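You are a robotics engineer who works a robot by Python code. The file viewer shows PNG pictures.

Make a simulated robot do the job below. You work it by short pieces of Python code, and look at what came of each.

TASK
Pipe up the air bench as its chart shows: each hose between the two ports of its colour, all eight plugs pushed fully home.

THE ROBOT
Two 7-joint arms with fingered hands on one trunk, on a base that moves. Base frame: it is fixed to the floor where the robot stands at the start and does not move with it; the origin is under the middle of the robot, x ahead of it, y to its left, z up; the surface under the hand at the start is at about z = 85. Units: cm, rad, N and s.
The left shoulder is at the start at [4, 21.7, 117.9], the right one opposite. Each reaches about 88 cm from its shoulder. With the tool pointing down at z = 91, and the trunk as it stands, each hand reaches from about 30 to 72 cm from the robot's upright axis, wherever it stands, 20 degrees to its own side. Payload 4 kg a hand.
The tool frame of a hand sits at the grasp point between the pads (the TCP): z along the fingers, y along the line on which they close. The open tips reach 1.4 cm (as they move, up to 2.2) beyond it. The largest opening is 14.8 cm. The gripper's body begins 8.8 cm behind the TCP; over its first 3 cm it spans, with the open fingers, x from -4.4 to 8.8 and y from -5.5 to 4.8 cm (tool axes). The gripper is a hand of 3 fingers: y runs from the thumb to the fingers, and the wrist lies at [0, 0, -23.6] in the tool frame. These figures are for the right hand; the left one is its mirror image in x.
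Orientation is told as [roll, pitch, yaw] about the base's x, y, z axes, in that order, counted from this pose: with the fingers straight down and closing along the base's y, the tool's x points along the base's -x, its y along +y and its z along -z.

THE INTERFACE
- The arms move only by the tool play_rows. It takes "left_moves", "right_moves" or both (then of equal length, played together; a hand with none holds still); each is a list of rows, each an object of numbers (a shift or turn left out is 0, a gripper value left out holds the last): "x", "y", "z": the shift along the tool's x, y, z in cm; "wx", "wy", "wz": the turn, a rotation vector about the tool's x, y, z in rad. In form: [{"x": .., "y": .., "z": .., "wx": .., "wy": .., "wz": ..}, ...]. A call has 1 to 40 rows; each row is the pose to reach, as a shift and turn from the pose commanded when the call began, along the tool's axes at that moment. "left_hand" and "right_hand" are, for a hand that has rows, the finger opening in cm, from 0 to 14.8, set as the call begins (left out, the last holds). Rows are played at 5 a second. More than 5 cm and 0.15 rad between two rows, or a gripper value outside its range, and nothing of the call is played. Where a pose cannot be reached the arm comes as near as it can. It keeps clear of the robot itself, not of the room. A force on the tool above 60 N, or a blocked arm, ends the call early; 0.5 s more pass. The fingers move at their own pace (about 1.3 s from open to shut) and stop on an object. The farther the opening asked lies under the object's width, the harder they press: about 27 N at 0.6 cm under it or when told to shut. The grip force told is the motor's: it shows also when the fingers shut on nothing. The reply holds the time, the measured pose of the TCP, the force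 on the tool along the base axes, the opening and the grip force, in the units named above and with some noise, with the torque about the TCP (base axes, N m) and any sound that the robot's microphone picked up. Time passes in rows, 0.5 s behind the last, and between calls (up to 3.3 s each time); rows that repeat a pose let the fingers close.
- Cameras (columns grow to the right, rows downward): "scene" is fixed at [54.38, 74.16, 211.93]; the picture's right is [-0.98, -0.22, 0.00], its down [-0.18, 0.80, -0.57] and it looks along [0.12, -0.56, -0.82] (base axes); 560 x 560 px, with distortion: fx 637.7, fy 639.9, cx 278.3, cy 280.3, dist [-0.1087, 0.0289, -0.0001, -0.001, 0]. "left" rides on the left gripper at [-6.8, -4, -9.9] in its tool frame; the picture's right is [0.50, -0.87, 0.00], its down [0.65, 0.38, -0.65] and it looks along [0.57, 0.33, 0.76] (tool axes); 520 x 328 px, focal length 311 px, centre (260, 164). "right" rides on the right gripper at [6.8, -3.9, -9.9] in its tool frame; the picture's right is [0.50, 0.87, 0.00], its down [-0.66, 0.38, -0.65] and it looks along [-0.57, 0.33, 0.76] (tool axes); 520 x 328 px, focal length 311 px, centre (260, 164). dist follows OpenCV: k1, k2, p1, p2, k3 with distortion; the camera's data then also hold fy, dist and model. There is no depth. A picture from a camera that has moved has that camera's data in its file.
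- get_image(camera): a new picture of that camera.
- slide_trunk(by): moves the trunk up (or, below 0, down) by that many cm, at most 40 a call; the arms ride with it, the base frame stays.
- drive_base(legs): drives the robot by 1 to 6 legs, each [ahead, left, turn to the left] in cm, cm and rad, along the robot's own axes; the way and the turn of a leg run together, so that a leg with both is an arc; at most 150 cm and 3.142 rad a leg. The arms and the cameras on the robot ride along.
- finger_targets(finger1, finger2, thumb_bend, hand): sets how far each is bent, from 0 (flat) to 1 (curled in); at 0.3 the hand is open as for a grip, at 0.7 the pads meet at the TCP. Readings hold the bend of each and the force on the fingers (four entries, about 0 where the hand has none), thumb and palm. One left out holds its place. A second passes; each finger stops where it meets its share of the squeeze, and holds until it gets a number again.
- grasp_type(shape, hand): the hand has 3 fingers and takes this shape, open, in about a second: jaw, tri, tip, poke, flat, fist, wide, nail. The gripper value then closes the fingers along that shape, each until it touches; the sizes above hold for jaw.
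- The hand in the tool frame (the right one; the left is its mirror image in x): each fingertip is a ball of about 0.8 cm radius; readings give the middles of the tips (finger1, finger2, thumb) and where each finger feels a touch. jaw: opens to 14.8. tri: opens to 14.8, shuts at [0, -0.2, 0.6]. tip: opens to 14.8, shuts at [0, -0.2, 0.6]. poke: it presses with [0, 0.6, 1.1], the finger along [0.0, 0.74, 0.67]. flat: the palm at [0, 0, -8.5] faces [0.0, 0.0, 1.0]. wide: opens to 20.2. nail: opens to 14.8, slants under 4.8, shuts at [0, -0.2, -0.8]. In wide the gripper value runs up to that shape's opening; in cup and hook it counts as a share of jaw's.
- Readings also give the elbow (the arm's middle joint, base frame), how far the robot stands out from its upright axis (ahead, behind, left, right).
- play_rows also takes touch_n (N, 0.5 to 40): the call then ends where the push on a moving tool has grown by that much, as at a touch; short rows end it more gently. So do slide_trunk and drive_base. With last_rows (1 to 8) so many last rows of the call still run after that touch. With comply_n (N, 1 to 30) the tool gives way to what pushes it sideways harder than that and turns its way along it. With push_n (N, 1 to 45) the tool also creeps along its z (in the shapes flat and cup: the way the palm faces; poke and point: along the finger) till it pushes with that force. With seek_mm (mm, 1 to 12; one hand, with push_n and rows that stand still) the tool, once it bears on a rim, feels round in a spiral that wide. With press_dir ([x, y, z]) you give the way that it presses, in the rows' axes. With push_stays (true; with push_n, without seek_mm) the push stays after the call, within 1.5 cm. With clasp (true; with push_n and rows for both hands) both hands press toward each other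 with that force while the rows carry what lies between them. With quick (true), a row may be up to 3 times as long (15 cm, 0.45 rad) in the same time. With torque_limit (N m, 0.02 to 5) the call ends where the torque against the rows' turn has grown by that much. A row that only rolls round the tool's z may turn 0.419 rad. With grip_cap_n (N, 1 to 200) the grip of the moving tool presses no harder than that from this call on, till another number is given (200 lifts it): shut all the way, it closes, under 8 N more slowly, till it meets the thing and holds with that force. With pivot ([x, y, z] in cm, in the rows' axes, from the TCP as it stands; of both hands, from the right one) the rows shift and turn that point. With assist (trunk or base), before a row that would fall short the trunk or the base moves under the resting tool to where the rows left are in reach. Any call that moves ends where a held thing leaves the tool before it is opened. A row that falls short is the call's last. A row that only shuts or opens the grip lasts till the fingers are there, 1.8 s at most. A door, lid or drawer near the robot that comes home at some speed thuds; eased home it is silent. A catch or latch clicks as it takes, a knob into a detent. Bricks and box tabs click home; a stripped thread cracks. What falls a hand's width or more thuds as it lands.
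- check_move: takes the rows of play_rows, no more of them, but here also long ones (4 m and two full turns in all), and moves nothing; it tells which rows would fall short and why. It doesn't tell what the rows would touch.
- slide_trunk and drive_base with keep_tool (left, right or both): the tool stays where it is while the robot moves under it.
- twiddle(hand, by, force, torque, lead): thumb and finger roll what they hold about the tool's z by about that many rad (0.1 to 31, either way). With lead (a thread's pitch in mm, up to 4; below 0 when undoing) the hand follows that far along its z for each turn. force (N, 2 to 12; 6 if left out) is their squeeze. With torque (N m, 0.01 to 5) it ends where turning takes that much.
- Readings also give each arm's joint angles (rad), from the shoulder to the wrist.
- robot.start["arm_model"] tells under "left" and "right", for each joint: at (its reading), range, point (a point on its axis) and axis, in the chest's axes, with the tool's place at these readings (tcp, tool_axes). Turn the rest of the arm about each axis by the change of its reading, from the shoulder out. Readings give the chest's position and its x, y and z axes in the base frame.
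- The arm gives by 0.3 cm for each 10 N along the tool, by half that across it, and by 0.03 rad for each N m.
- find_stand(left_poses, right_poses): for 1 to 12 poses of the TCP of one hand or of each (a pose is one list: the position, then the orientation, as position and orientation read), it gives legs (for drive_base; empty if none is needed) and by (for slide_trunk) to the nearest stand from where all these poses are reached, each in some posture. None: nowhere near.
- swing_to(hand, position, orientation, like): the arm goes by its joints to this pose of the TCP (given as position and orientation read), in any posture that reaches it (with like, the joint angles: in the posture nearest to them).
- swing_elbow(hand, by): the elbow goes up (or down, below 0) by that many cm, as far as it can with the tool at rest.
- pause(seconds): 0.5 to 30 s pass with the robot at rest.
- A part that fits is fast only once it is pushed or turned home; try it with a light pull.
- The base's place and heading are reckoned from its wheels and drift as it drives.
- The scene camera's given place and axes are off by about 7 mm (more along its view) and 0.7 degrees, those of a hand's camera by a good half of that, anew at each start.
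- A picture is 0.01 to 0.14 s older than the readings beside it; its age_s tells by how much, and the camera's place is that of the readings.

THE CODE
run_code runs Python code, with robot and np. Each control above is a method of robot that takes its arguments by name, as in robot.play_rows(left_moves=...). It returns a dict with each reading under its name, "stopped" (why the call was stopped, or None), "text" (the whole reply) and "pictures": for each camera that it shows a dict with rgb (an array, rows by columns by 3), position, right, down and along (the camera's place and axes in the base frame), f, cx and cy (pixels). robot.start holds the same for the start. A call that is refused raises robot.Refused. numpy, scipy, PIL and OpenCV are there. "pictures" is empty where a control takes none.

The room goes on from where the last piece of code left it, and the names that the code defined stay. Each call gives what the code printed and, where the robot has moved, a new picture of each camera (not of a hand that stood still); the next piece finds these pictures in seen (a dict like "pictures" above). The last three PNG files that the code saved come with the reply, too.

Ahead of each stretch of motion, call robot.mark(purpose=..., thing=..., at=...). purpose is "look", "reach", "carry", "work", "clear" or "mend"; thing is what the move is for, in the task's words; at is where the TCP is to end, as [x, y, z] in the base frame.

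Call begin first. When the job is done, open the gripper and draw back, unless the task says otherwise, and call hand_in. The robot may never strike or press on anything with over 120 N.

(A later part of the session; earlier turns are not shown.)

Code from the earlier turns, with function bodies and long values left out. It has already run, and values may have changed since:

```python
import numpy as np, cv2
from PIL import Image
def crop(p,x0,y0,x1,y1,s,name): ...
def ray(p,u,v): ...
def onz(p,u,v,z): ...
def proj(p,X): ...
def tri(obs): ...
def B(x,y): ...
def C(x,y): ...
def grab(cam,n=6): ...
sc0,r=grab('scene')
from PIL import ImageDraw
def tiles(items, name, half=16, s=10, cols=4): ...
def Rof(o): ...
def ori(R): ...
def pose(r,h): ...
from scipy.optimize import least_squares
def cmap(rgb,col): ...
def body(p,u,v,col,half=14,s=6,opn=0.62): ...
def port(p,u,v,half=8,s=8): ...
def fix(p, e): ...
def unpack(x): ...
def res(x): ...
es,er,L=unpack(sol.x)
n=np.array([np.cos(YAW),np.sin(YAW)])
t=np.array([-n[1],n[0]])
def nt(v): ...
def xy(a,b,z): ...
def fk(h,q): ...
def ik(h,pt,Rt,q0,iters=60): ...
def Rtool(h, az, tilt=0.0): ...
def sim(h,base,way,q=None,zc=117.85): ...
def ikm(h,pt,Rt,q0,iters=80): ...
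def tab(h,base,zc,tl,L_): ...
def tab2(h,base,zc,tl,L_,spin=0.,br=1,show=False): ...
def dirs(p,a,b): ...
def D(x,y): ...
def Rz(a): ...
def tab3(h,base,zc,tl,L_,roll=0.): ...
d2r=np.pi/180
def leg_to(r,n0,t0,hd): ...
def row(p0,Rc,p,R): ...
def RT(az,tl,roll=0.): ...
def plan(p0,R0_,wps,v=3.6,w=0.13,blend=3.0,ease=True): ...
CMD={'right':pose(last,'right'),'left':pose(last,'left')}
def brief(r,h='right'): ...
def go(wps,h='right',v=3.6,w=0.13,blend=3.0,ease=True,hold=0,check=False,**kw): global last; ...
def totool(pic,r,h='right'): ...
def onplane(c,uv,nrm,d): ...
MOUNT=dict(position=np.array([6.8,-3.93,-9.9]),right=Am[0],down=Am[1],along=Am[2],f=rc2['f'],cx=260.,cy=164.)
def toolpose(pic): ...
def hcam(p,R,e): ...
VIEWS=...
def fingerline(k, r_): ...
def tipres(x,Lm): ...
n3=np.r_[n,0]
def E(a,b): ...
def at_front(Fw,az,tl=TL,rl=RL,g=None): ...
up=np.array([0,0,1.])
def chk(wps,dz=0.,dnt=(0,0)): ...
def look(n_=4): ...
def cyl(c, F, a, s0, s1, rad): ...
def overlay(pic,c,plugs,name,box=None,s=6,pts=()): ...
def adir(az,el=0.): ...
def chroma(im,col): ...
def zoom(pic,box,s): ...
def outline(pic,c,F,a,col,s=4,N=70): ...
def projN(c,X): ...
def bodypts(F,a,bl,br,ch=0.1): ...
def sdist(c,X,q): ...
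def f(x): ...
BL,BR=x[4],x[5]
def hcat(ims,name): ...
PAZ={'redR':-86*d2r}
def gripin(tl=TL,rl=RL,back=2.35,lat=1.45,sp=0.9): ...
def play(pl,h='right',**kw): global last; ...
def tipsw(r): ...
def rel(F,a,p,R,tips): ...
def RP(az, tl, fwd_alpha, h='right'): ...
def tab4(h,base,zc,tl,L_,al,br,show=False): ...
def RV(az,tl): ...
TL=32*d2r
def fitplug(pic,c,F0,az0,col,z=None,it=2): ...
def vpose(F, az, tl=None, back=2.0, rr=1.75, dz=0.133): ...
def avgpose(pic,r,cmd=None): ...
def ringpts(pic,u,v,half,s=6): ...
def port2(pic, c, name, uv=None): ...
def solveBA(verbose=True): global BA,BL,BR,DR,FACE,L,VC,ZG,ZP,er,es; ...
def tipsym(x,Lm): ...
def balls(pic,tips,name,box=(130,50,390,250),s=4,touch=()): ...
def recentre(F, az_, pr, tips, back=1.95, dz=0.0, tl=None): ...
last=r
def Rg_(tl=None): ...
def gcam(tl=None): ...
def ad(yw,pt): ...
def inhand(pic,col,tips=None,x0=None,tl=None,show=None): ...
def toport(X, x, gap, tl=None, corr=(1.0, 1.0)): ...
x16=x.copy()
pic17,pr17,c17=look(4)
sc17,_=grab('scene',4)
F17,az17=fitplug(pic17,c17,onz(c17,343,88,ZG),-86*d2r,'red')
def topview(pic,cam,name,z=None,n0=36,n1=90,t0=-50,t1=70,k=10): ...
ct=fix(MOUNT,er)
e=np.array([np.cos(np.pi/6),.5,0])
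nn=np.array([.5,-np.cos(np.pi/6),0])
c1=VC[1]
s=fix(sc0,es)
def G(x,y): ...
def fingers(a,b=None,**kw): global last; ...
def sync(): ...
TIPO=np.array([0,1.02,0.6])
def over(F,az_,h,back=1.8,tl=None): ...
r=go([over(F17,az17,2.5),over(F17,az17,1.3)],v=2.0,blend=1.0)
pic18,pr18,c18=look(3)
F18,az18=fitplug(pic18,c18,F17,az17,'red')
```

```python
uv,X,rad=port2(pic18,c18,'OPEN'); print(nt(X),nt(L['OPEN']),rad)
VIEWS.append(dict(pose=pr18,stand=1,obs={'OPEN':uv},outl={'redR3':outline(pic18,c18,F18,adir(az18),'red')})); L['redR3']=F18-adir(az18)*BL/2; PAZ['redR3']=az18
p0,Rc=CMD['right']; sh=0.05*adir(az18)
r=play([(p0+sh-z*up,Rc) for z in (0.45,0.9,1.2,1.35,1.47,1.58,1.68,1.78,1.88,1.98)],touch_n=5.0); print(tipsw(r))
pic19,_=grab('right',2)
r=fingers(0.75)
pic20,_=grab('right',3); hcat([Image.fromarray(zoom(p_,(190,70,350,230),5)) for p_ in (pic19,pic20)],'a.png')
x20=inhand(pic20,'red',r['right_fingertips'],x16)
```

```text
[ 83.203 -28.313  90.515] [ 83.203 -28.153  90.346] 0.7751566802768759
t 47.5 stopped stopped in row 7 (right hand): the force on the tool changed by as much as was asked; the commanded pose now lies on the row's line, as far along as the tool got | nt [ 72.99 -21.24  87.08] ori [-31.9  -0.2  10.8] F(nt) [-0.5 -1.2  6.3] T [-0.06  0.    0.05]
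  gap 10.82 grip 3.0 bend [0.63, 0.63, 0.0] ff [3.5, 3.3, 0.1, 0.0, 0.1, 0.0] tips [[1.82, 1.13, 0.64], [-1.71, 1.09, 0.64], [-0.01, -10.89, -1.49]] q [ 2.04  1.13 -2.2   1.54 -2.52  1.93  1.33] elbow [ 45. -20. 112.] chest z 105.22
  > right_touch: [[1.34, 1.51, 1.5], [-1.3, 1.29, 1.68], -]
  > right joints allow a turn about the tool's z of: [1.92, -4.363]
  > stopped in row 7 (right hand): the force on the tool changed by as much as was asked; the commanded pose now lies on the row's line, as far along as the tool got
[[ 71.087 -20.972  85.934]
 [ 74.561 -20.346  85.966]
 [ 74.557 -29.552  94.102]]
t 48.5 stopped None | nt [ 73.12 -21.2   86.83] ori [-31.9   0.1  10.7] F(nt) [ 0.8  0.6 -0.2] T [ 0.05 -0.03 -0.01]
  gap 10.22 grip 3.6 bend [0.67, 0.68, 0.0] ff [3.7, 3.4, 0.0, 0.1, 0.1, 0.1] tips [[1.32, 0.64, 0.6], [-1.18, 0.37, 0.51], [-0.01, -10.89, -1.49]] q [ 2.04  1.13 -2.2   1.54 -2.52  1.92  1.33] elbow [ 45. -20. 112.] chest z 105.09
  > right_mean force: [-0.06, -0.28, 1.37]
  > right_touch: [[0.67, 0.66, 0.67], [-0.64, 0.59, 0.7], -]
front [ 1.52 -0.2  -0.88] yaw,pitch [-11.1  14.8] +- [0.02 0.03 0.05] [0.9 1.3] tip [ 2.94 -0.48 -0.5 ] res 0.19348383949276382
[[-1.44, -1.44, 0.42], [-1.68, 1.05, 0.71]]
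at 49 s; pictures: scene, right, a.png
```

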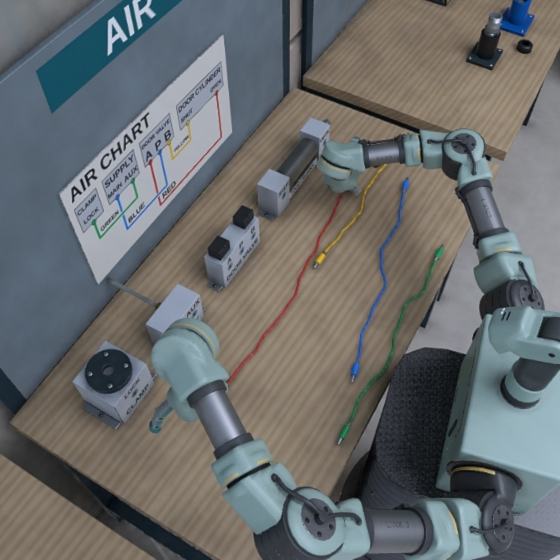

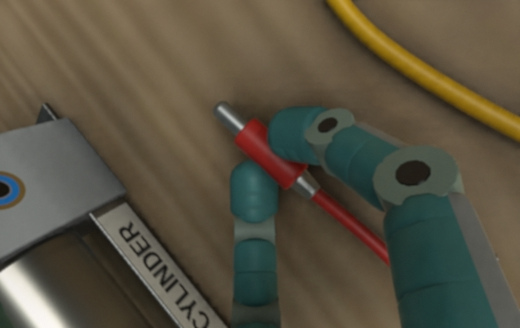

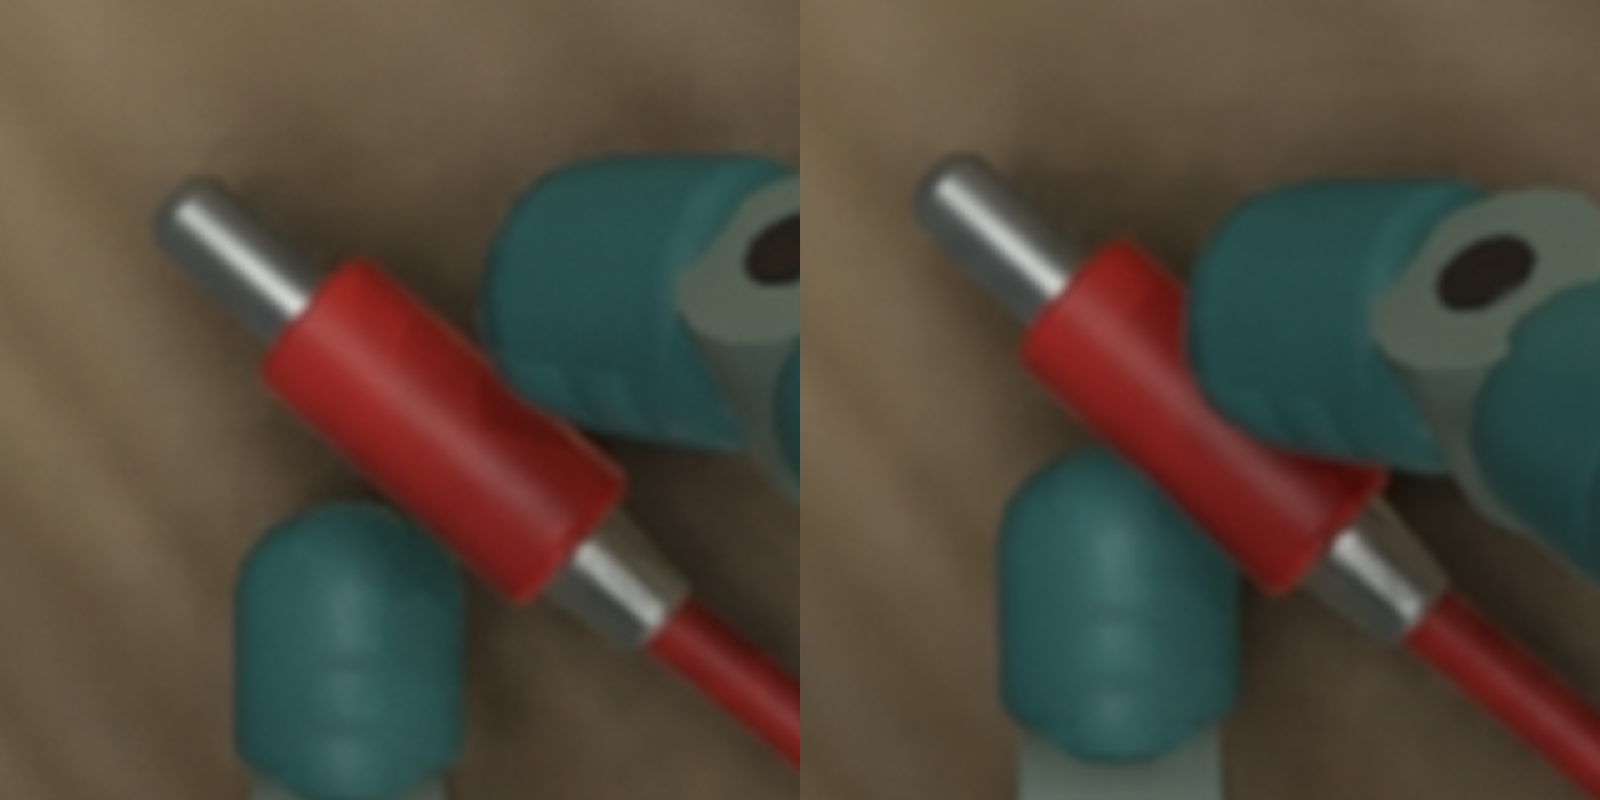

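```python
r=fingers(0.85)
pic21,_=grab('right',3); hcat([Image.fromarray(zoom(p_,(190,70,350,230),5)) for p_ in (pic20,pic21)],'a.png')
```

```text
t 49.4 stopped None | nt [ 73.12 -21.21  86.83] ori [-31.9   0.1  10.7] F(nt) [ 0.6 -0.6  0.3] T [0.   0.03 0.01]
  gap 9.85 grip 8.1 bend [0.69, 0.7, 0.0] ff [8.1, 7.7, 0.0, 0.0, 0.0, 0.1] tips [[1.18, 0.18, 0.38], [-1.06, 0.13, 0.44], [-0.01, -10.89, -1.49]] q [ 2.04  1.13 -2.2   1.54 -2.52  1.92  1.33] elbow [ 45. -20. 112.] chest z 105.09
  > right_mean force: [0.05, 0.23, -0.04]
  > right_touch: [[0.71, 0.26, 0.58], [-0.57, 0.19, 0.62], -]
at 49 s; pictures: scene, right, a.png
```

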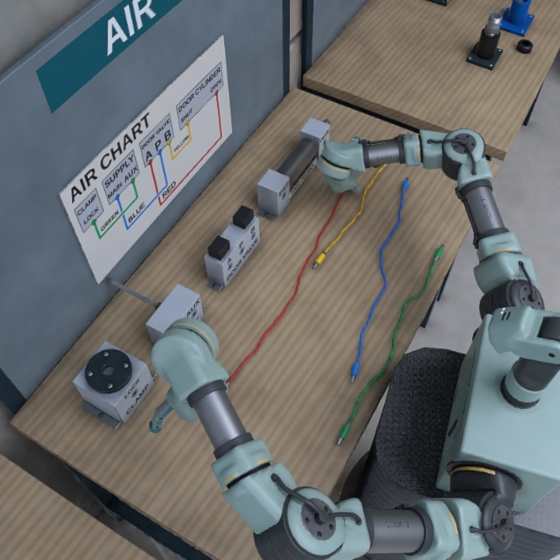

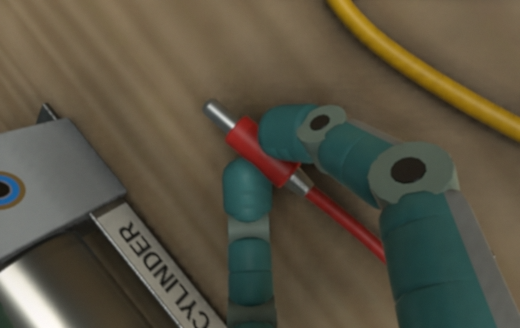

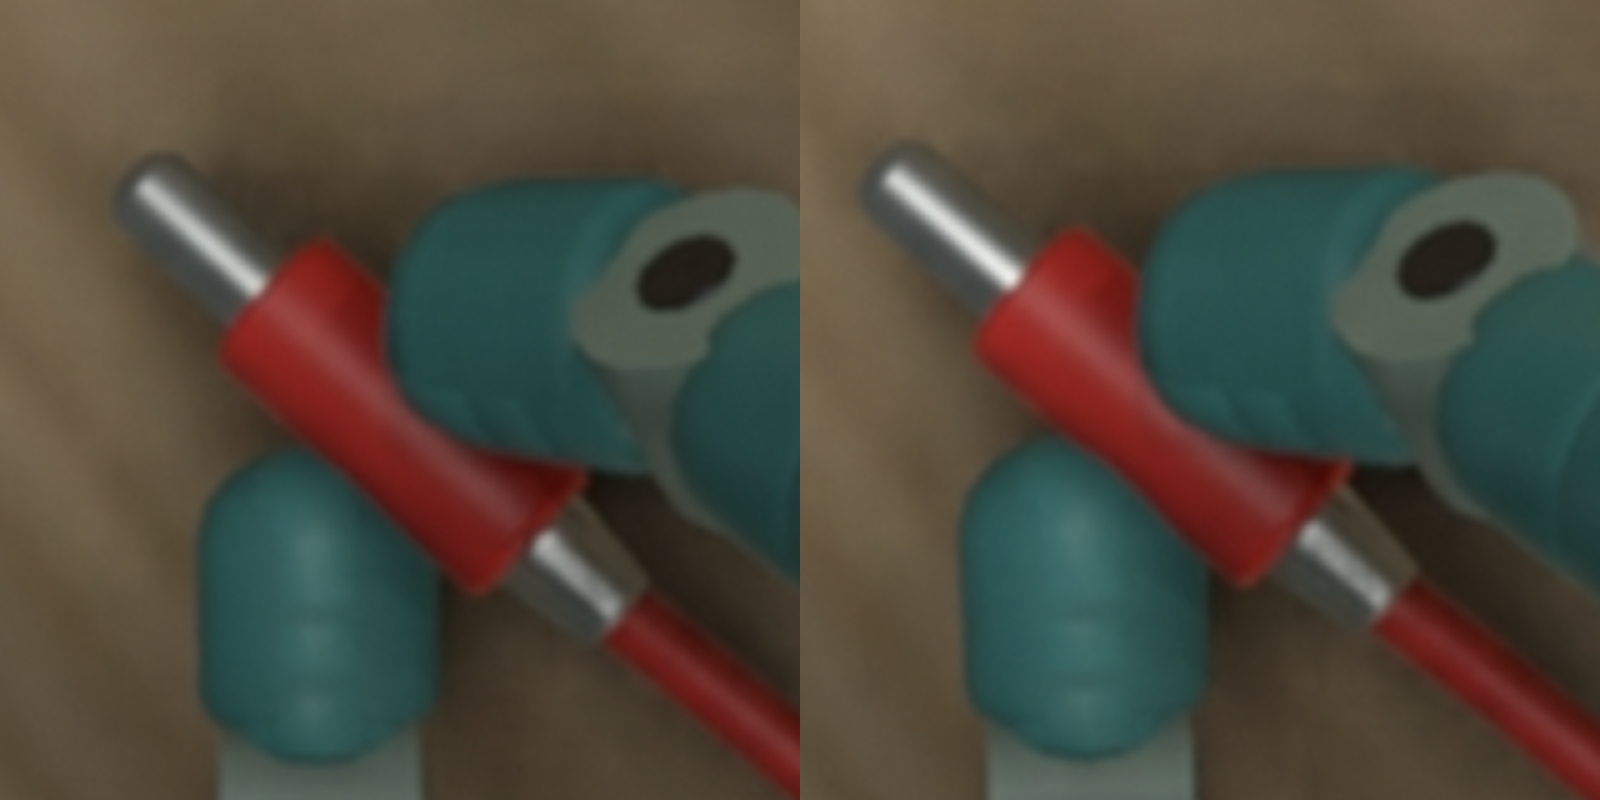

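```python
robot.mark(purpose='carry',thing='red hose plug to the OPEN port',at=list(L['OPEN']-2*n3+up))
sync(); p0,Rc=CMD['right']
r=go([(p0+2.5*up+0.5*adir(az18),Rc),(xy(74.5,-28,91.0),RV(-42*d2r,TL))],v=2.0,w=0.09,blend=1.5); assert r['stopped'] is None
pic22,pr22,c22=look(3); hcat([Image.fromarray(zoom(p_,(190,70,350,230),5)) for p_ in (pic21,pic22)],'a.png')
```

```text
t 52.2 stopped None | nt [ 74.56 -28.06  91.07] ori [-32.    0.1  48.4] F(nt) [ 0.3 -0.  -0.3] T [ 0.02 -0.02 -0.02]
  gap 9.95 grip 8.4 bend [0.69, 0.7, 0.0] ff [8.0, 7.5, 0.0, 0.1, 0.0, 0.1] tips [[1.07, 0.26, 0.39], [-0.99, 0.03, 0.41], [-0.01, -10.89, -1.49]] q [ 2.21  1.4  -2.14  1.53 -2.44  1.61  0.59] elbow [ 37. -25. 109.] chest z 105.09
  > right_touch: [[0.59, 0.32, 0.7], [-0.53, 0.18, 0.65], -]
  > right joints allow a turn about the tool's z of: [2.443, -3.665]
at 54 s; pictures: scene, right, a.png
```

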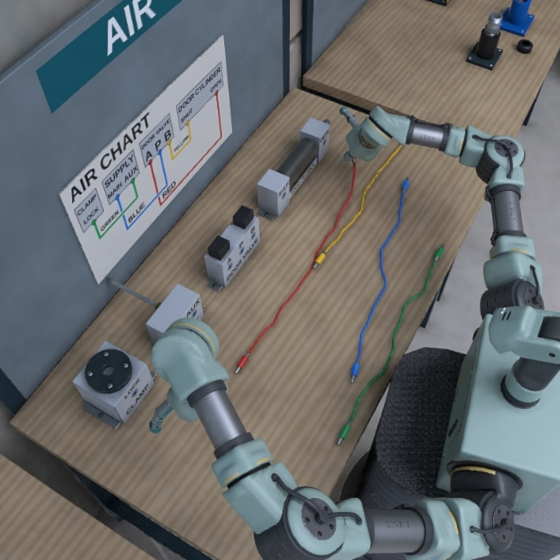

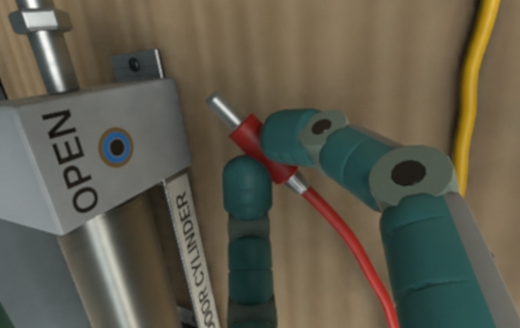

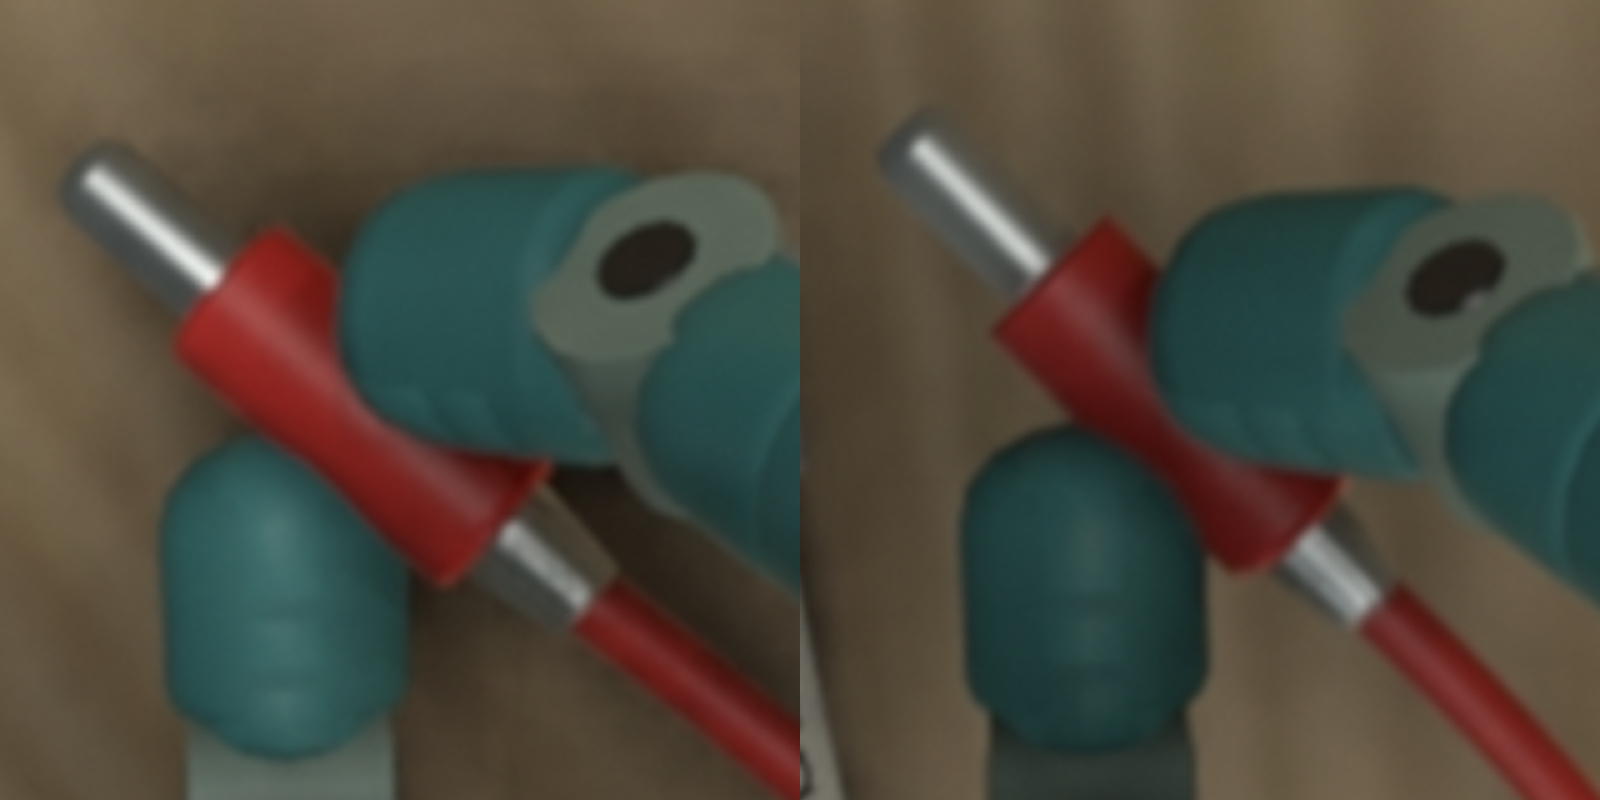

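```python
ps=[last['pictures']['right'],pic22,seen['right']]
print([p_.get('age_s') for p_ in ps])
hcat([Image.fromarray(zoom(p_,(195,80,325,210),4)) for p_ in ps],'a.png')
def shift(a,b,box):
    A=cv2.cvtColor(zoom(a,box,4),cv2.COLOR_RGB2GRAY).astype(np.float32);B_=cv2.cvtColor(zoom(b,box,4),cv2.COLOR_RGB2GRAY).astype(np.float32)
    M=np.eye(2,3,dtype=np.float32); cv2.findTransformECC(A,B_,M,cv2.MOTION_TRANSLATION); return M[:,2]/4
for nm,box in dict(tip=(202,88,226,112),front=(226,110,258,140),rear=(280,170,312,200),f1=(308,112,338,140),port=(100,130,135,165)).items(): print(nm,shift(ps[0],ps[2],box))
```

```text
Traceback (most recent call last):
  File "code51", line 2, in <module>
    ps=[last['pictures']['right'],pic22,seen['right']]
        ~~~~~~~~~~~~~~~~^^^^^^^^^
KeyError: 'right'
at 54 s; pictures: none, as the robot has not moved
```

```python
print(list(seen))
pic23,_=grab('right',2)
ps=[pic22,pic23]
hcat([Image.fromarray(zoom(p_,(195,80,325,210),5)) for p_ in ps],'a.png')
def shift(a,b,box):
    A=cv2.cvtColor(zoom(a,box,4),cv2.COLOR_RGB2GRAY).astype(np.float32);B_=cv2.cvtColor(zoom(b,box,4),cv2.COLOR_RGB2GRAY).astype(np.float32)
    M=np.eye(2,3,dtype=np.float32); _,M=cv2.findTransformECC(A,B_,M,cv2.MOTION_TRANSLATION); return M[:,2]/4
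for nm,box in dict(tip=(202,88,226,112),front=(226,110,258,140),rear=(280,170,312,200),f1=(308,112,338,140),port=(100,130,135,165)).items(): print(nm,shift(ps[0],ps[1],box))
```

```text
['scene', 'right', 'left']
tip [ 0.127 -0.686]
front [ 0.266 -0.53 ]
rear [-0.296 -0.729]
f1 [-0.202  0.528]
port [-0.006 -0.054]
at 54 s; pictures: a.png
```

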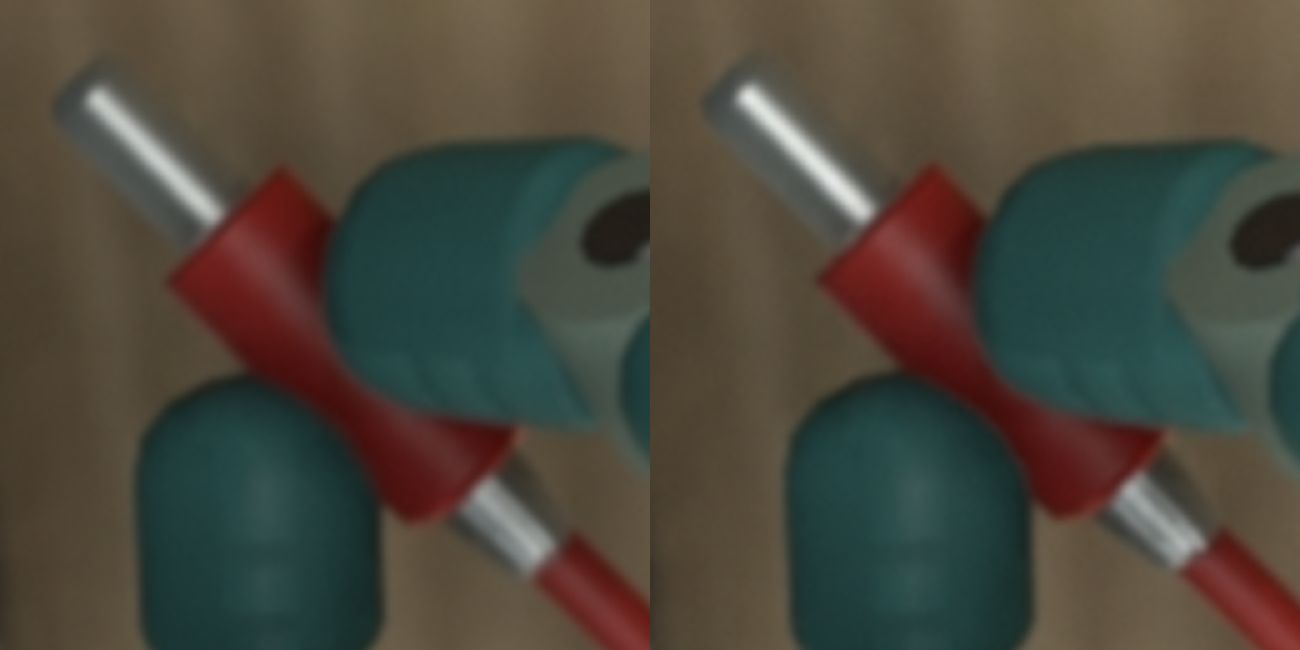

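```python
robot.mark(purpose='mend',thing='red hose, right plug',at=list(xy(73.2,-28.5,87.0)))
sync(); p0,Rc=CMD['right']
r=go([(xy(73.2,-28.5,87.0),Rc)],v=2.2)
r=fingers(0.62)
```

```text
t 55.6 stopped None | nt [ 73.21 -28.57  87.03] ori [-32.1   0.2  48.4] F(nt) [0.3 0.4 0.2] T [-0.03  0.   -0.04]
  gap 9.95 grip 7.6 bend [0.69, 0.71, 0.0] ff [7.4, 7.6, 0.1, 0.0, 0.0, 0.0] tips [[1.06, 0.44, 0.43], [-0.84, 0.02, 0.35], [-0.01, -10.89, -1.49]] q [ 2.13  1.45 -2.15  1.59 -2.45  1.52  0.68] elbow [ 36. -26. 108.] chest z 105.22
  > right_touch: [[0.57, 0.3, 0.61], [-0.47, 0.21, 0.59], -]
  > right joints allow a turn about the tool's z of: [2.269, -3.665]
t 57.4 stopped None | nt [ 73.2  -28.56  87.06] ori [-32.1   0.2  48.4] F(nt) [-0.5  0.8  2.4] T [-0.    0.04 -0.03]
  gap 10.84 grip 1.1 bend [0.62, 0.62, 0.0] ff [1.9, 0.5, 0.0, 0.0, 0.0, 0.1] tips [[2.0, 1.11, 0.6], [-2.02, 1.03, 0.58], [-0.01, -10.89, -1.49]] q [ 2.13  1.45 -2.15  1.59 -2.45  1.52  0.68] elbow [ 36. -26. 108.] chest z 105.23
  > right_mean force: [-0.1, 0.08, 0.26]
  > right_touch: [[1.62, 1.44, 1.42], [-1.73, 1.39, 1.47], -]
at 57 s; pictures: scene, right
```

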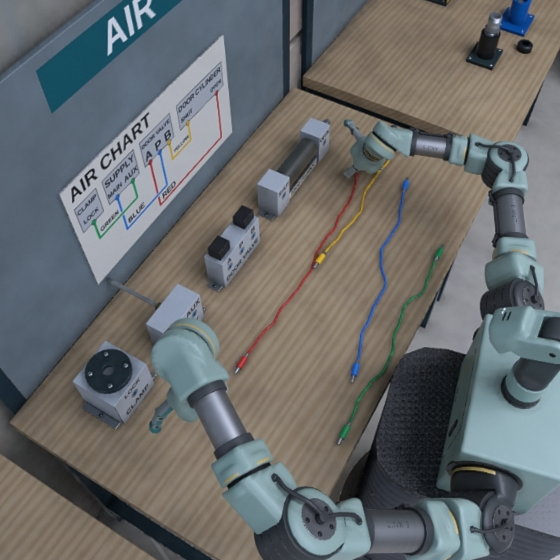

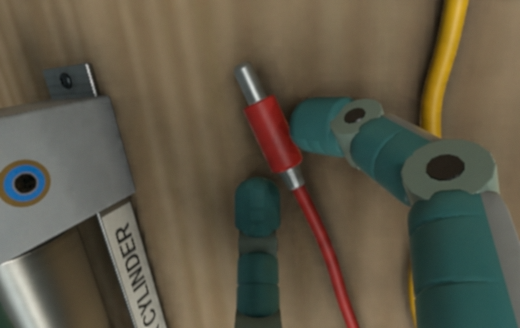

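```python
pic24,pr24,c24=look(3); F24,az24=fitplug(pic24,c24,onz(c24,261,103,ZG),-68*d2r,'red')
uv,X,rad=port2(pic24,c24,'OPEN'); print(nt(X))
VIEWS.append(dict(pose=pr24,stand=1,obs={'OPEN':uv},outl={'redR4':outline(pic24,c24,F24,adir(az24),'red')})); L['redR4']=F24-adir(az24)*BL/2; PAZ['redR4']=az24
sync(); p0,Rc=CMD['right']
r=go([(p0+2*up,Rc),over(F24,az24,4.0)],v=2.5,blend=1.0); assert r['stopped'] is None
r=robot.grasp_type(shape='nail',hand='right'); last=r; brief(r)
r=go([over(F24,az24,2.0)],v=0.5,right_hand=2.6); assert r['stopped'] is None
picn,_=grab('right',2); rn=r; crop(picn,100,40,520,328,3,'a.png')
```

```text
plug front [ 73.7  -30.66  85.65] az -69.5 res 0.14
[ 83.203 -28.273  90.493]
t 58.4 stopped stopped in row 3 (right hand): the held thing left the tool; the commanded pose is now the measured one | nt [ 73.16 -28.54  87.43] ori [-31.7   0.2  48.2] F(nt) [ 0.3  0.8 -0.7] T [-0.01 -0.   -0.01]
  gap 10.9 grip 0.1 bend [0.62, 0.62, 0.0] ff [0.1, 0.1, 0.1, 0.0, 0.1, 0.1] tips [[2.02, 1.23, 0.67], [-1.96, 1.17, 0.67], [-0.01, -10.89, -1.49]] q [ 2.13  1.45 -2.13  1.58 -2.46  1.55  0.66] elbow [ 36. -26. 108.] chest z 105.22
  > right joints allow a turn about the tool's z of: [2.269, -3.665]
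  > stopped in row 3 (right hand): the held thing left the tool; the commanded pose is now the measured one
Traceback (most recent call last):
  File "code54", line 6, in <module>
    r=go([(p0+2*up,Rc),over(F24,az24,4.0)],v=2.5,blend=1.0); assert r['stopped'] is None
                                                                    ^^^^^^^^^^^^^^^^^^^^
AssertionError
at 58 s; pictures: scene, right
```

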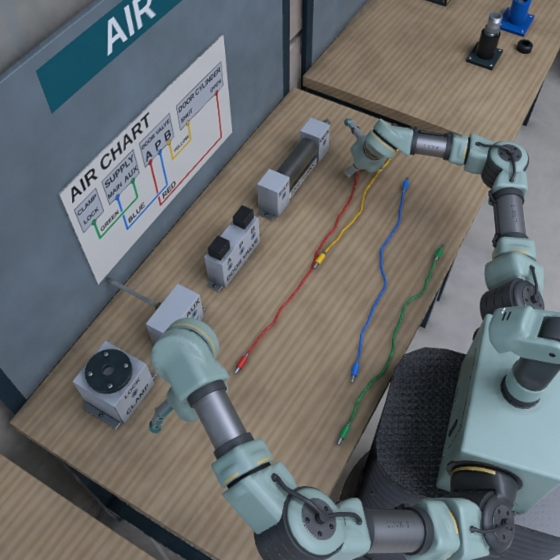

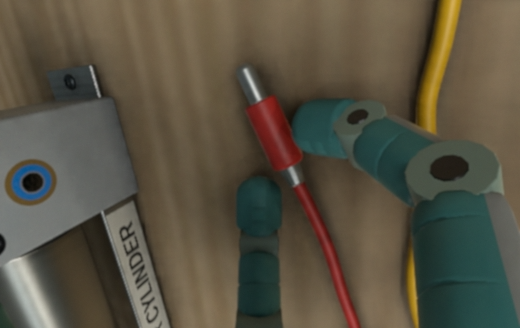

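```python
sync(); p0,Rc=CMD['right']
r=go([(p0+1.5*up,Rc),over(F24,az24,4.0)],v=2.5,blend=1.0); assert r['stopped'] is None
r=robot.grasp_type(shape='nail',hand='right'); last=r; brief(r)
r=go([over(F24,az24,2.0)],v=0.5,right_hand=2.6); assert r['stopped'] is None
picn,_=grab('right',2); rn=r; crop(picn,100,40,520,328,3,'a.png')
```

```text
t 60.2 stopped None | nt [ 73.19 -29.55  91.05] ori [-32.4  -0.2  20.6] F(nt) [-0.5 -0.1 -0.4] T [ 0.01 -0.01  0.01]
  gap 10.84 grip 0.1 bend [0.62, 0.62, 0.0] ff [0.0, 0.1, 0.1, 0.1, 0.1, 0.0] tips [[2.04, 1.11, 0.67], [-1.96, 1.17, 0.67], [-0.01, -10.89, -1.49]] q [ 2.12  1.28 -2.12  1.43 -2.58  1.86  0.94] elbow [ 41. -23. 111.] chest z 105.22
  > right joints allow a turn about the tool's z of: [2.269, -4.014]
t 61.1 stopped None | nt [ 73.2  -29.55  91.05] ori [-32.4  -0.1  20.6] F(nt) [-0.4  0.3  0.1] T [-0.01  0.02  0.02]
  gap 14.27 grip 0.1 bend [0.31, 0.31, 0.32] ff [0.0, 0.0, 0.0, 0.0, 0.0, 0.0] tips [[7.05, 4.03, 0.55], [-6.88, 4.03, 0.7], [0.01, -8.29, 0.51]] q [ 2.12  1.28 -2.12  1.43 -2.58  1.86  0.94] elbow [ 41. -23. 111.] chest z 105.22
t 64.8 stopped None | nt [ 73.19 -29.52  89.  ] ori [-32.4  -0.1  20.6] F(nt) [-0.6 -0.5 -0.9] T [-0.02  0.   -0.02]
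  gap 2.63 grip 0.0 bend [0.68, 0.68, 0.56] ff [0.0, 0.0, 0.0, 0.1, 0.0, 0.0] tips [[1.87, 1.12, -0.97], [-1.88, 0.94, -0.79], [-0.03, -2.03, -0.84]] q [ 2.07  1.29 -2.11  1.44 -2.57  1.82  0.98] elbow [ 41. -24. 110.] chest z 105.22
  > right joints allow a turn about the tool's z of: [2.094, -4.014]
at 65 s; pictures: scene, right, a.png
```

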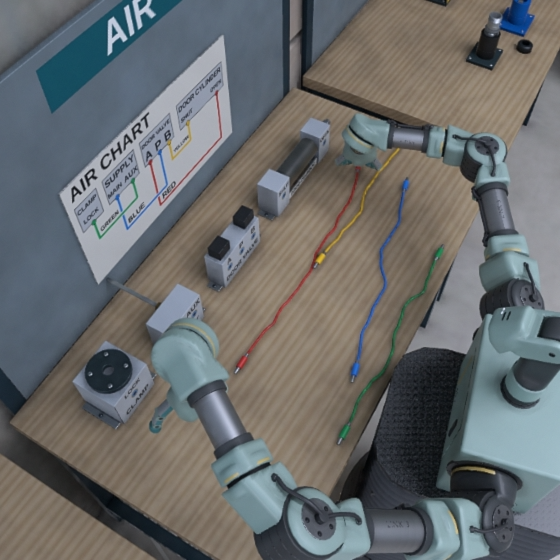

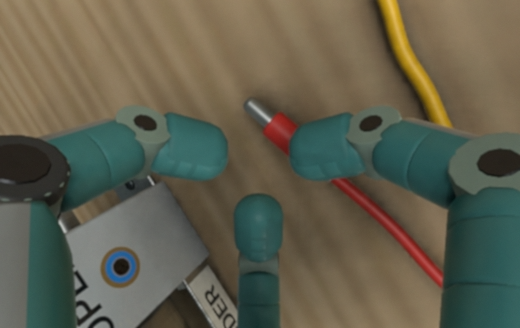

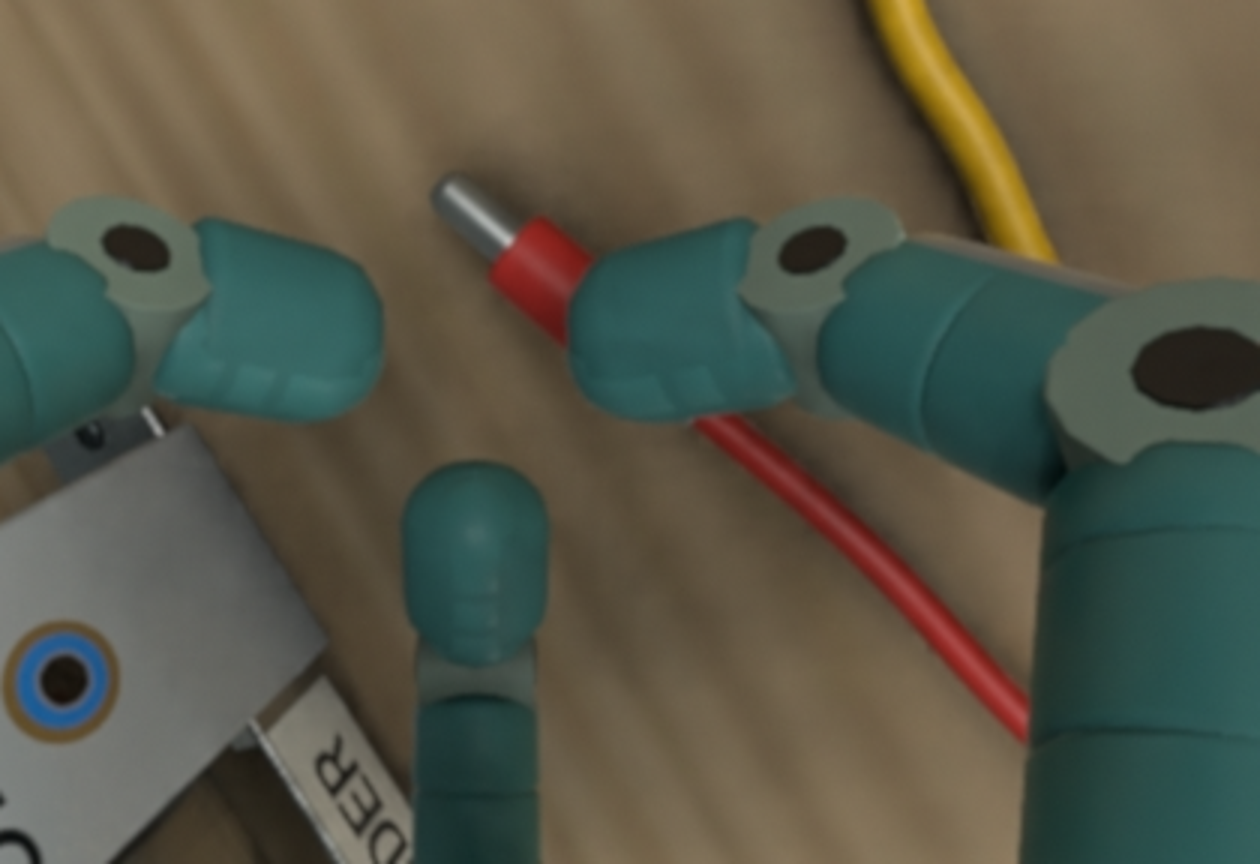

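```python
dat=[('r3.0',(2.98,.62),(377,107),(472,163)),('r1.04',(1.04,.62),(320.5,130.5),(401.5,177.5)),('r2.3',(2.3,.66),(355,116),(445,168)),('r3.94',(3.94,1.31),(383,99),(447,168)),('nail',(2.18,-.95),(370.7,123),(499,162.5))]
J=[]
for nm,tp,dj,mj in dat:
    A=onplane(ct,dj,nn,0.85); a=np.array([A@e,A[2]]); M=onplane(ct,mj,nn,0.95); m=np.array([M@e,M[2]]); tp=np.array(tp); J.append((tp,a,m))
Mm=np.array([j[2] for j in J]); so_=least_squares(lambda x:np.r_[np.linalg.norm(Mm-x[:2],axis=1)-x[2],(x[0]-3.3)/3,(x[2]-5)/5],[3.3,-9,5]); b0=so_.x; print('base',b0)
for (nm,*_),(tp,a,m) in zip(dat,J):
    an=lambda u,v:np.degrees(np.arctan2(u[0]-v[0],v[1]-u[1]))
    a1,a2,a3=an(b0,m),an(m,a),an(a,tp); print(nm,'distal',a.round(2),'mid',m.round(2),'abs',round(a1),round(a2),round(a3),'joints',round(a1),round(a2-a1),round(a3-a2),'len',np.linalg.norm(tp-a).round(2))
```

```text
base [ 3.468 -8.899  5.146]
r3.0 distal [ 4.52 -0.9 ] mid [ 5.55 -4.14] abs -24 18 45 joints -24 41 28 len 2.16
r1.04 distal [ 2.75 -0.81] mid [ 4.24 -3.86] abs -9 26 50 joints -9 35 24 len 2.23
r2.3 distal [ 3.86 -0.86] mid [ 5.08 -4.02] abs -18 21 46 joints -18 39 25 len 2.18
r3.94 distal [ 4.77 -0.65] mid [ 5.12 -4.04] abs -19 6 23 joints -19 25 17 len 2.13
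nail distal [ 4.17 -1.48] mid [ 5.93 -4.34] abs -28 32 75 joints -28 60 44 len 2.06
at 65 s; pictures: none, as the robot has not moved
```

```python
TL=30*d2r; TIPO=np.array([0,1.03,-0.88])
sync()
r=robot.finger_targets(hand='right',thumb_bend=0.0); last=r; brief(r)
r=go([over(F24,az24,1.0,back=1.9)],v=1.0); assert r['stopped'] is None
pic25,pr25,c25=look(3); F25,az25=fitplug(pic25,c25,F24,az24,'red'); print(rel(F25,adir(az25),*pr25,r['right_fingertips'])); overlay(pic25,c25,[(F25,adir(az25))],'a.png',s=4)
```

```text
t 66.1 stopped None | nt [ 73.18 -29.53  89.01] ori [-32.4  -0.1  20.6] F(nt) [ 0.4 -0.4  0.5] T [0.02 0.03 0.01]
  gap 10.66 grip 0.2 bend [0.68, 0.68, 0.0] ff [0.0, 0.0, 0.0, 0.1, 0.0, 0.1] tips [[1.87, 1.12, -0.97], [-1.88, 0.94, -0.79], [0.03, -11.03, -1.3]] q [ 2.07  1.29 -2.11  1.44 -2.57  1.82  0.98] elbow [ 41. -24. 110.] chest z 105.22
  > right_mean force: [0.24, -0.17, 0.06]
t 67.7 stopped None | nt [ 73.49 -30.19  86.55] ori [-29.9   0.1  20.5] F(nt) [ 0.3 -0.1 -0.4] T [0.   0.02 0.  ]
  gap 10.82 grip 0.0 bend [0.68, 0.68, 0.0] ff [0.0, 0.0, 0.1, 0.0, 0.1, 0.0] tips [[1.87, 1.12, -0.97], [-1.88, 0.94, -0.79], [-0.03, -11.15, -1.37]] q [ 2.05  1.27 -2.16  1.37 -2.46  1.71  1.01] elbow [ 41. -23. 109.] chest z 105.09
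  > right joints allow a turn about the tool's z of: [2.094, -4.014]
plug front [ 73.65 -30.74  85.65] az -69.5 res 0.08
[[-2.064 -1.793  1.162]
 [-1.823  1.958  1.091]
 [ 8.369  0.129  7.625]]
at 68 s; pictures: scene, right, a.png
```

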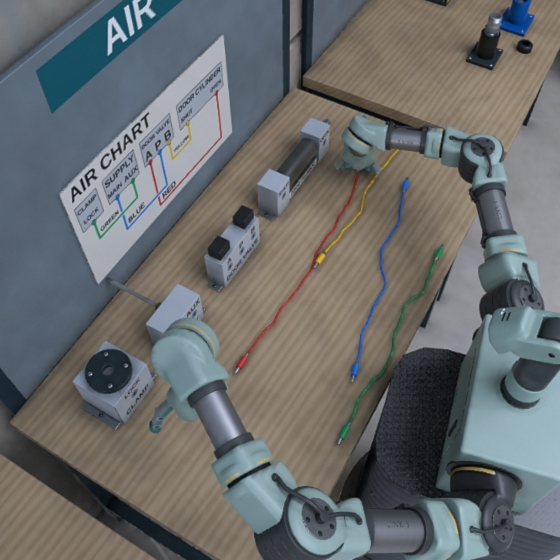

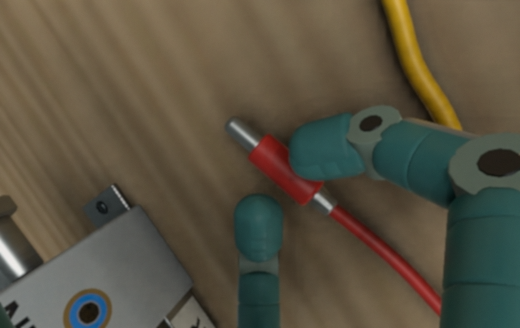

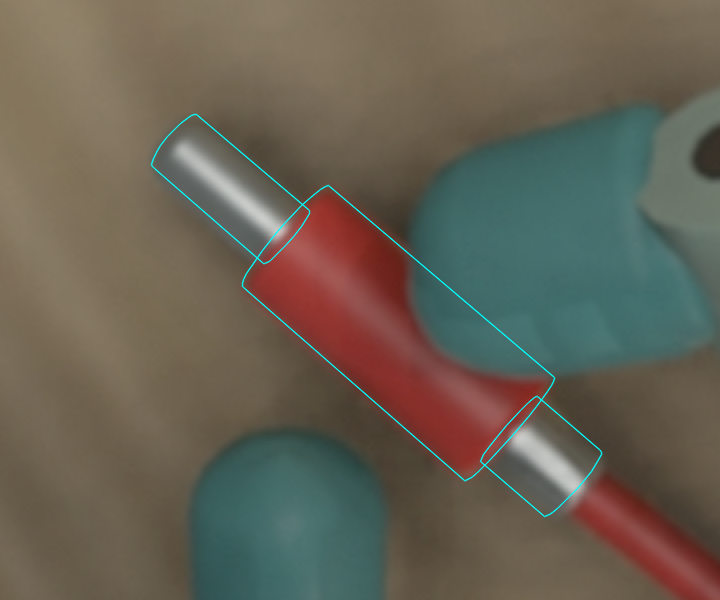

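```python
p0,Rc=CMD['right']
r=play([(p0-z*up,Rc) for z in (0.35,0.6,0.75,0.85,0.95,1.05,1.15,1.25,1.35)],touch_n=2.0); print(tipsw(r))
pic26,pr26,c26=look(2); F26,az26=fitplug(pic26,c26,F25,az25,'red'); print(rel(F26,adir(az26),*pr26,r['right_fingertips']))
```

```text
t 69.7 stopped stopped in row 8 (right hand): the force on the tool changed by as much as was asked; the commanded pose now lies on the row's line, as far along as the tool got | nt [ 73.43 -30.22  85.58] ori [-29.9  -0.1  20.5] F(nt) [-0.  -0.3  1.3] T [ 0.03 -0.01 -0.06]
  gap 10.81 grip 0.5 bend [0.68, 0.69, 0.0] ff [0.3, 0.5, 0.0, 0.0, 0.0, 0.0] tips [[1.78, 1.0, -0.85], [-1.82, 0.97, -0.85], [-0.03, -11.15, -1.37]] q [ 2.02  1.28 -2.15  1.38 -2.46  1.69  1.03] elbow [ 41. -23. 109.] chest z 105.09
  > right_touch: [[1.88, 1.57, -0.22], [-1.88, 1.63, -0.11], -]
  > right joints allow a turn about the tool's z of: [2.094, -4.014]
  > stopped in row 8 (right hand): the force on the tool changed by as much as was asked; the commanded pose now lies on the row's line, as far along as the tool got
[[ 71.315 -29.638  85.816]
 [ 74.696 -28.401  85.835]
 [ 76.604 -38.627  92.327]]
plug front [ 73.61 -30.81  85.65] az -69.3 res 0.2
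[[-1.958 -1.68   0.17 ]
 [-1.923  1.92   0.186]
 [ 8.318  0.102  6.681]]
at 70 s; pictures: scene, right
```

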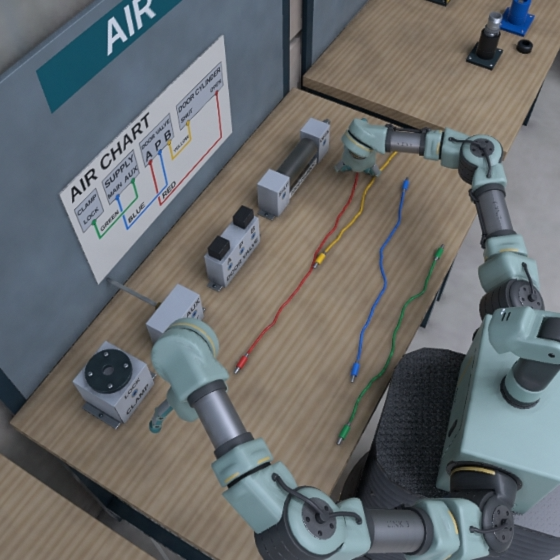

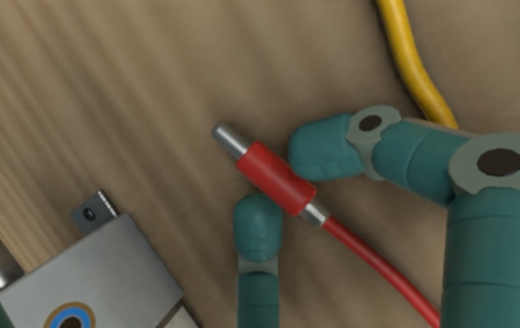

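```python
r=fingers(0.9)
pic27,_=grab('right',2); hcat([Image.fromarray(zoom(p_,(190,90,350,250),5)) for p_ in (pic26,pic27)],'a.png')
```

```text
t 71.5 stopped None | nt [ 73.46 -30.16  85.63] ori [-29.9   0.1  20.5] F(nt) [ 0.1  0.9 -0.3] T [-0.01 -0.03 -0.01]
  gap 10.03 grip 9.8 bend [0.73, 0.73, 0.0] ff [9.6, 9.4, 0.0, 0.1, 0.0, 0.1] tips [[1.12, 0.27, -0.77], [-1.2, 0.33, -0.81], [-0.03, -11.15, -1.37]] q [ 2.02  1.27 -2.15  1.38 -2.46  1.7   1.03] elbow [ 41. -23. 110.] chest z 105.09
  > right_mean force: [0.04, -0.14, 0.23]
  > right_touch: [[0.65, 0.39, -0.37], [-0.72, 0.33, -0.45], -]
at 71 s; pictures: scene, right, a.png
```

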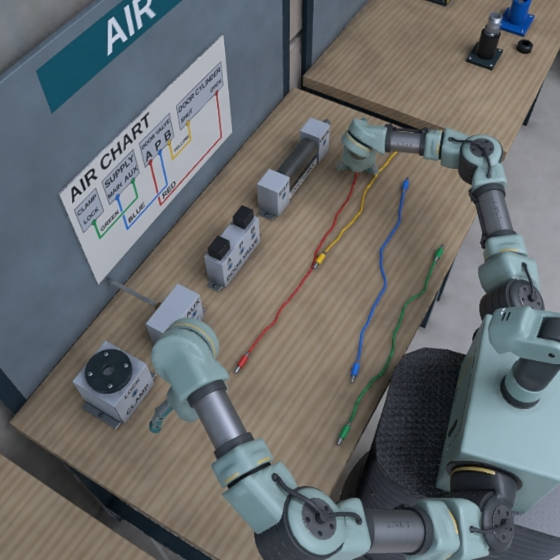

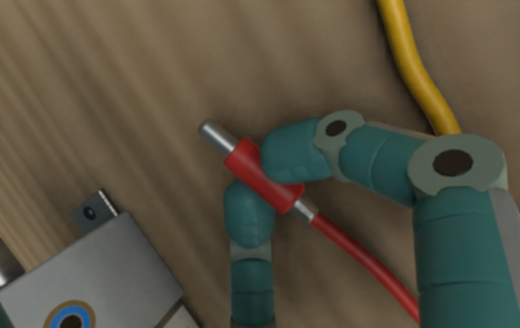

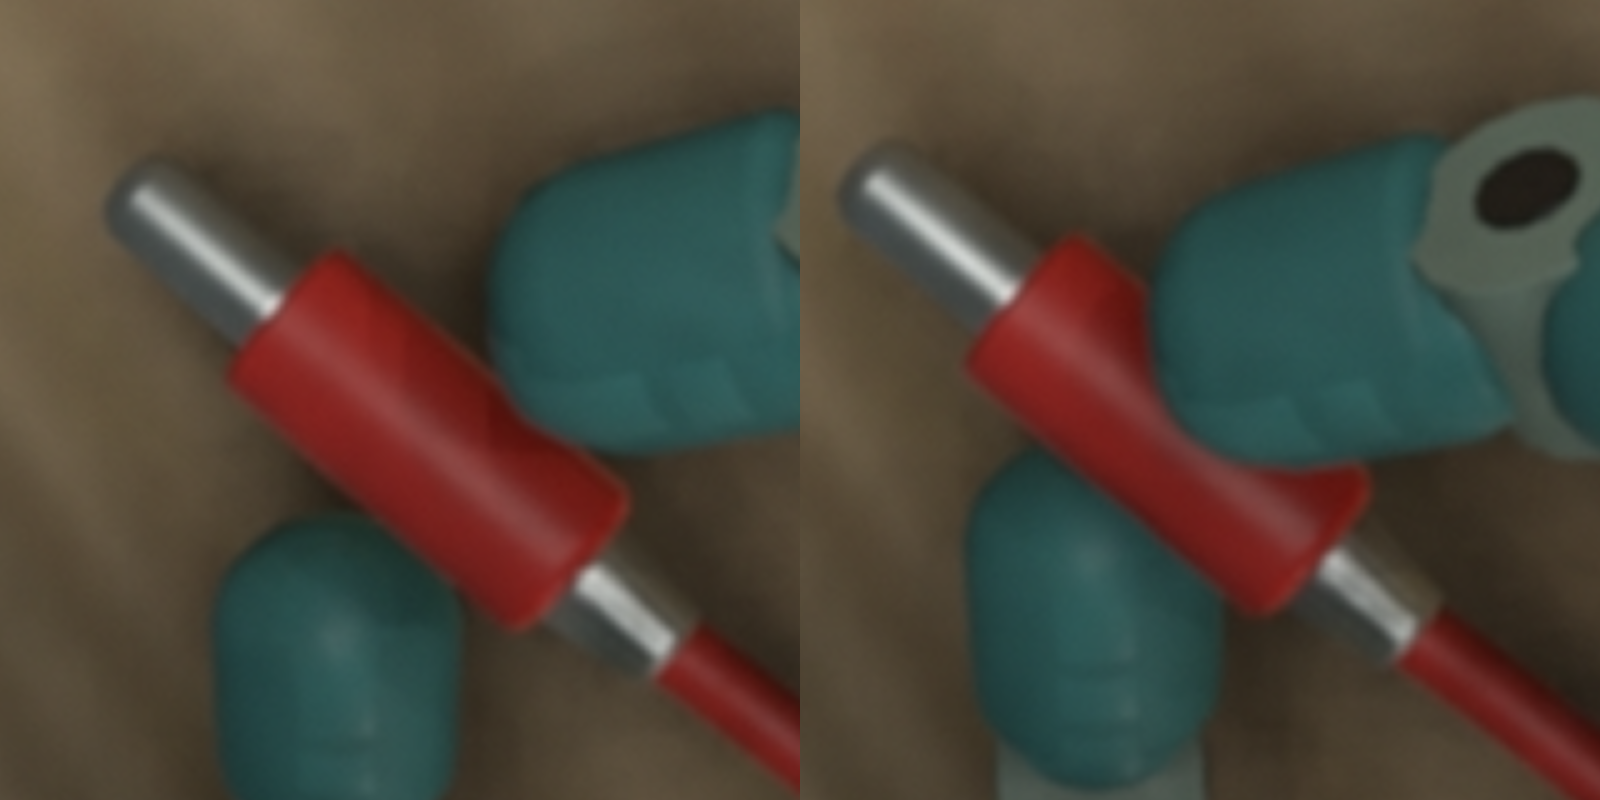

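```python
robot.mark(purpose='carry',thing='red hose plug to the OPEN port',at=list(L['OPEN']-1*n3))
sync(); p0,Rc=CMD['right']
xg=np.array([0.95,0,0.23,-6*d2r,0])
pt,Rt=toport(L['OPEN']+0.1*up,xg,2.0); print(nt(pt))
r=go([(p0+2.5*up,Rc),(xy(75.5,-30,90.0),RV(-35*d2r,TL)),(pt,Rt)],v=2.0,w=0.1,blend=1.5); assert r['stopped'] is None
pic28,pr28,c28=look(2); hcat([Image.fromarray(zoom(p_,(190,90,350,250),5)) for p_ in (pic27,pic28)],'a.png')
```

```text
[ 78.758 -28.244  90.216]
t 75.2 stopped None | nt [ 78.88 -28.21  90.46] ori [-30.5  -0.1  95.6] F(nt) [ 0.  -0.4  0.3] T [-0.    0.01 -0.04]
  gap 10.15 grip 9.9 bend [0.73, 0.73, 0.0] ff [9.8, 9.3, 0.1, 0.0, 0.1, 0.0] tips [[1.09, 0.51, -0.75], [-1.19, 0.23, -0.85], [-0.03, -11.15, -1.37]] q [ 2.02  1.36 -1.97  1.11 -1.79  1.32 -0.55] elbow [ 39. -24. 109.] chest z 105.09
  > right_touch: [[0.46, 0.51, -0.31], [-0.72, 0.42, -0.45], -]
  > right joints allow a turn about the tool's z of: [3.491, -2.443]
at 77 s; pictures: scene, right, a.png
```

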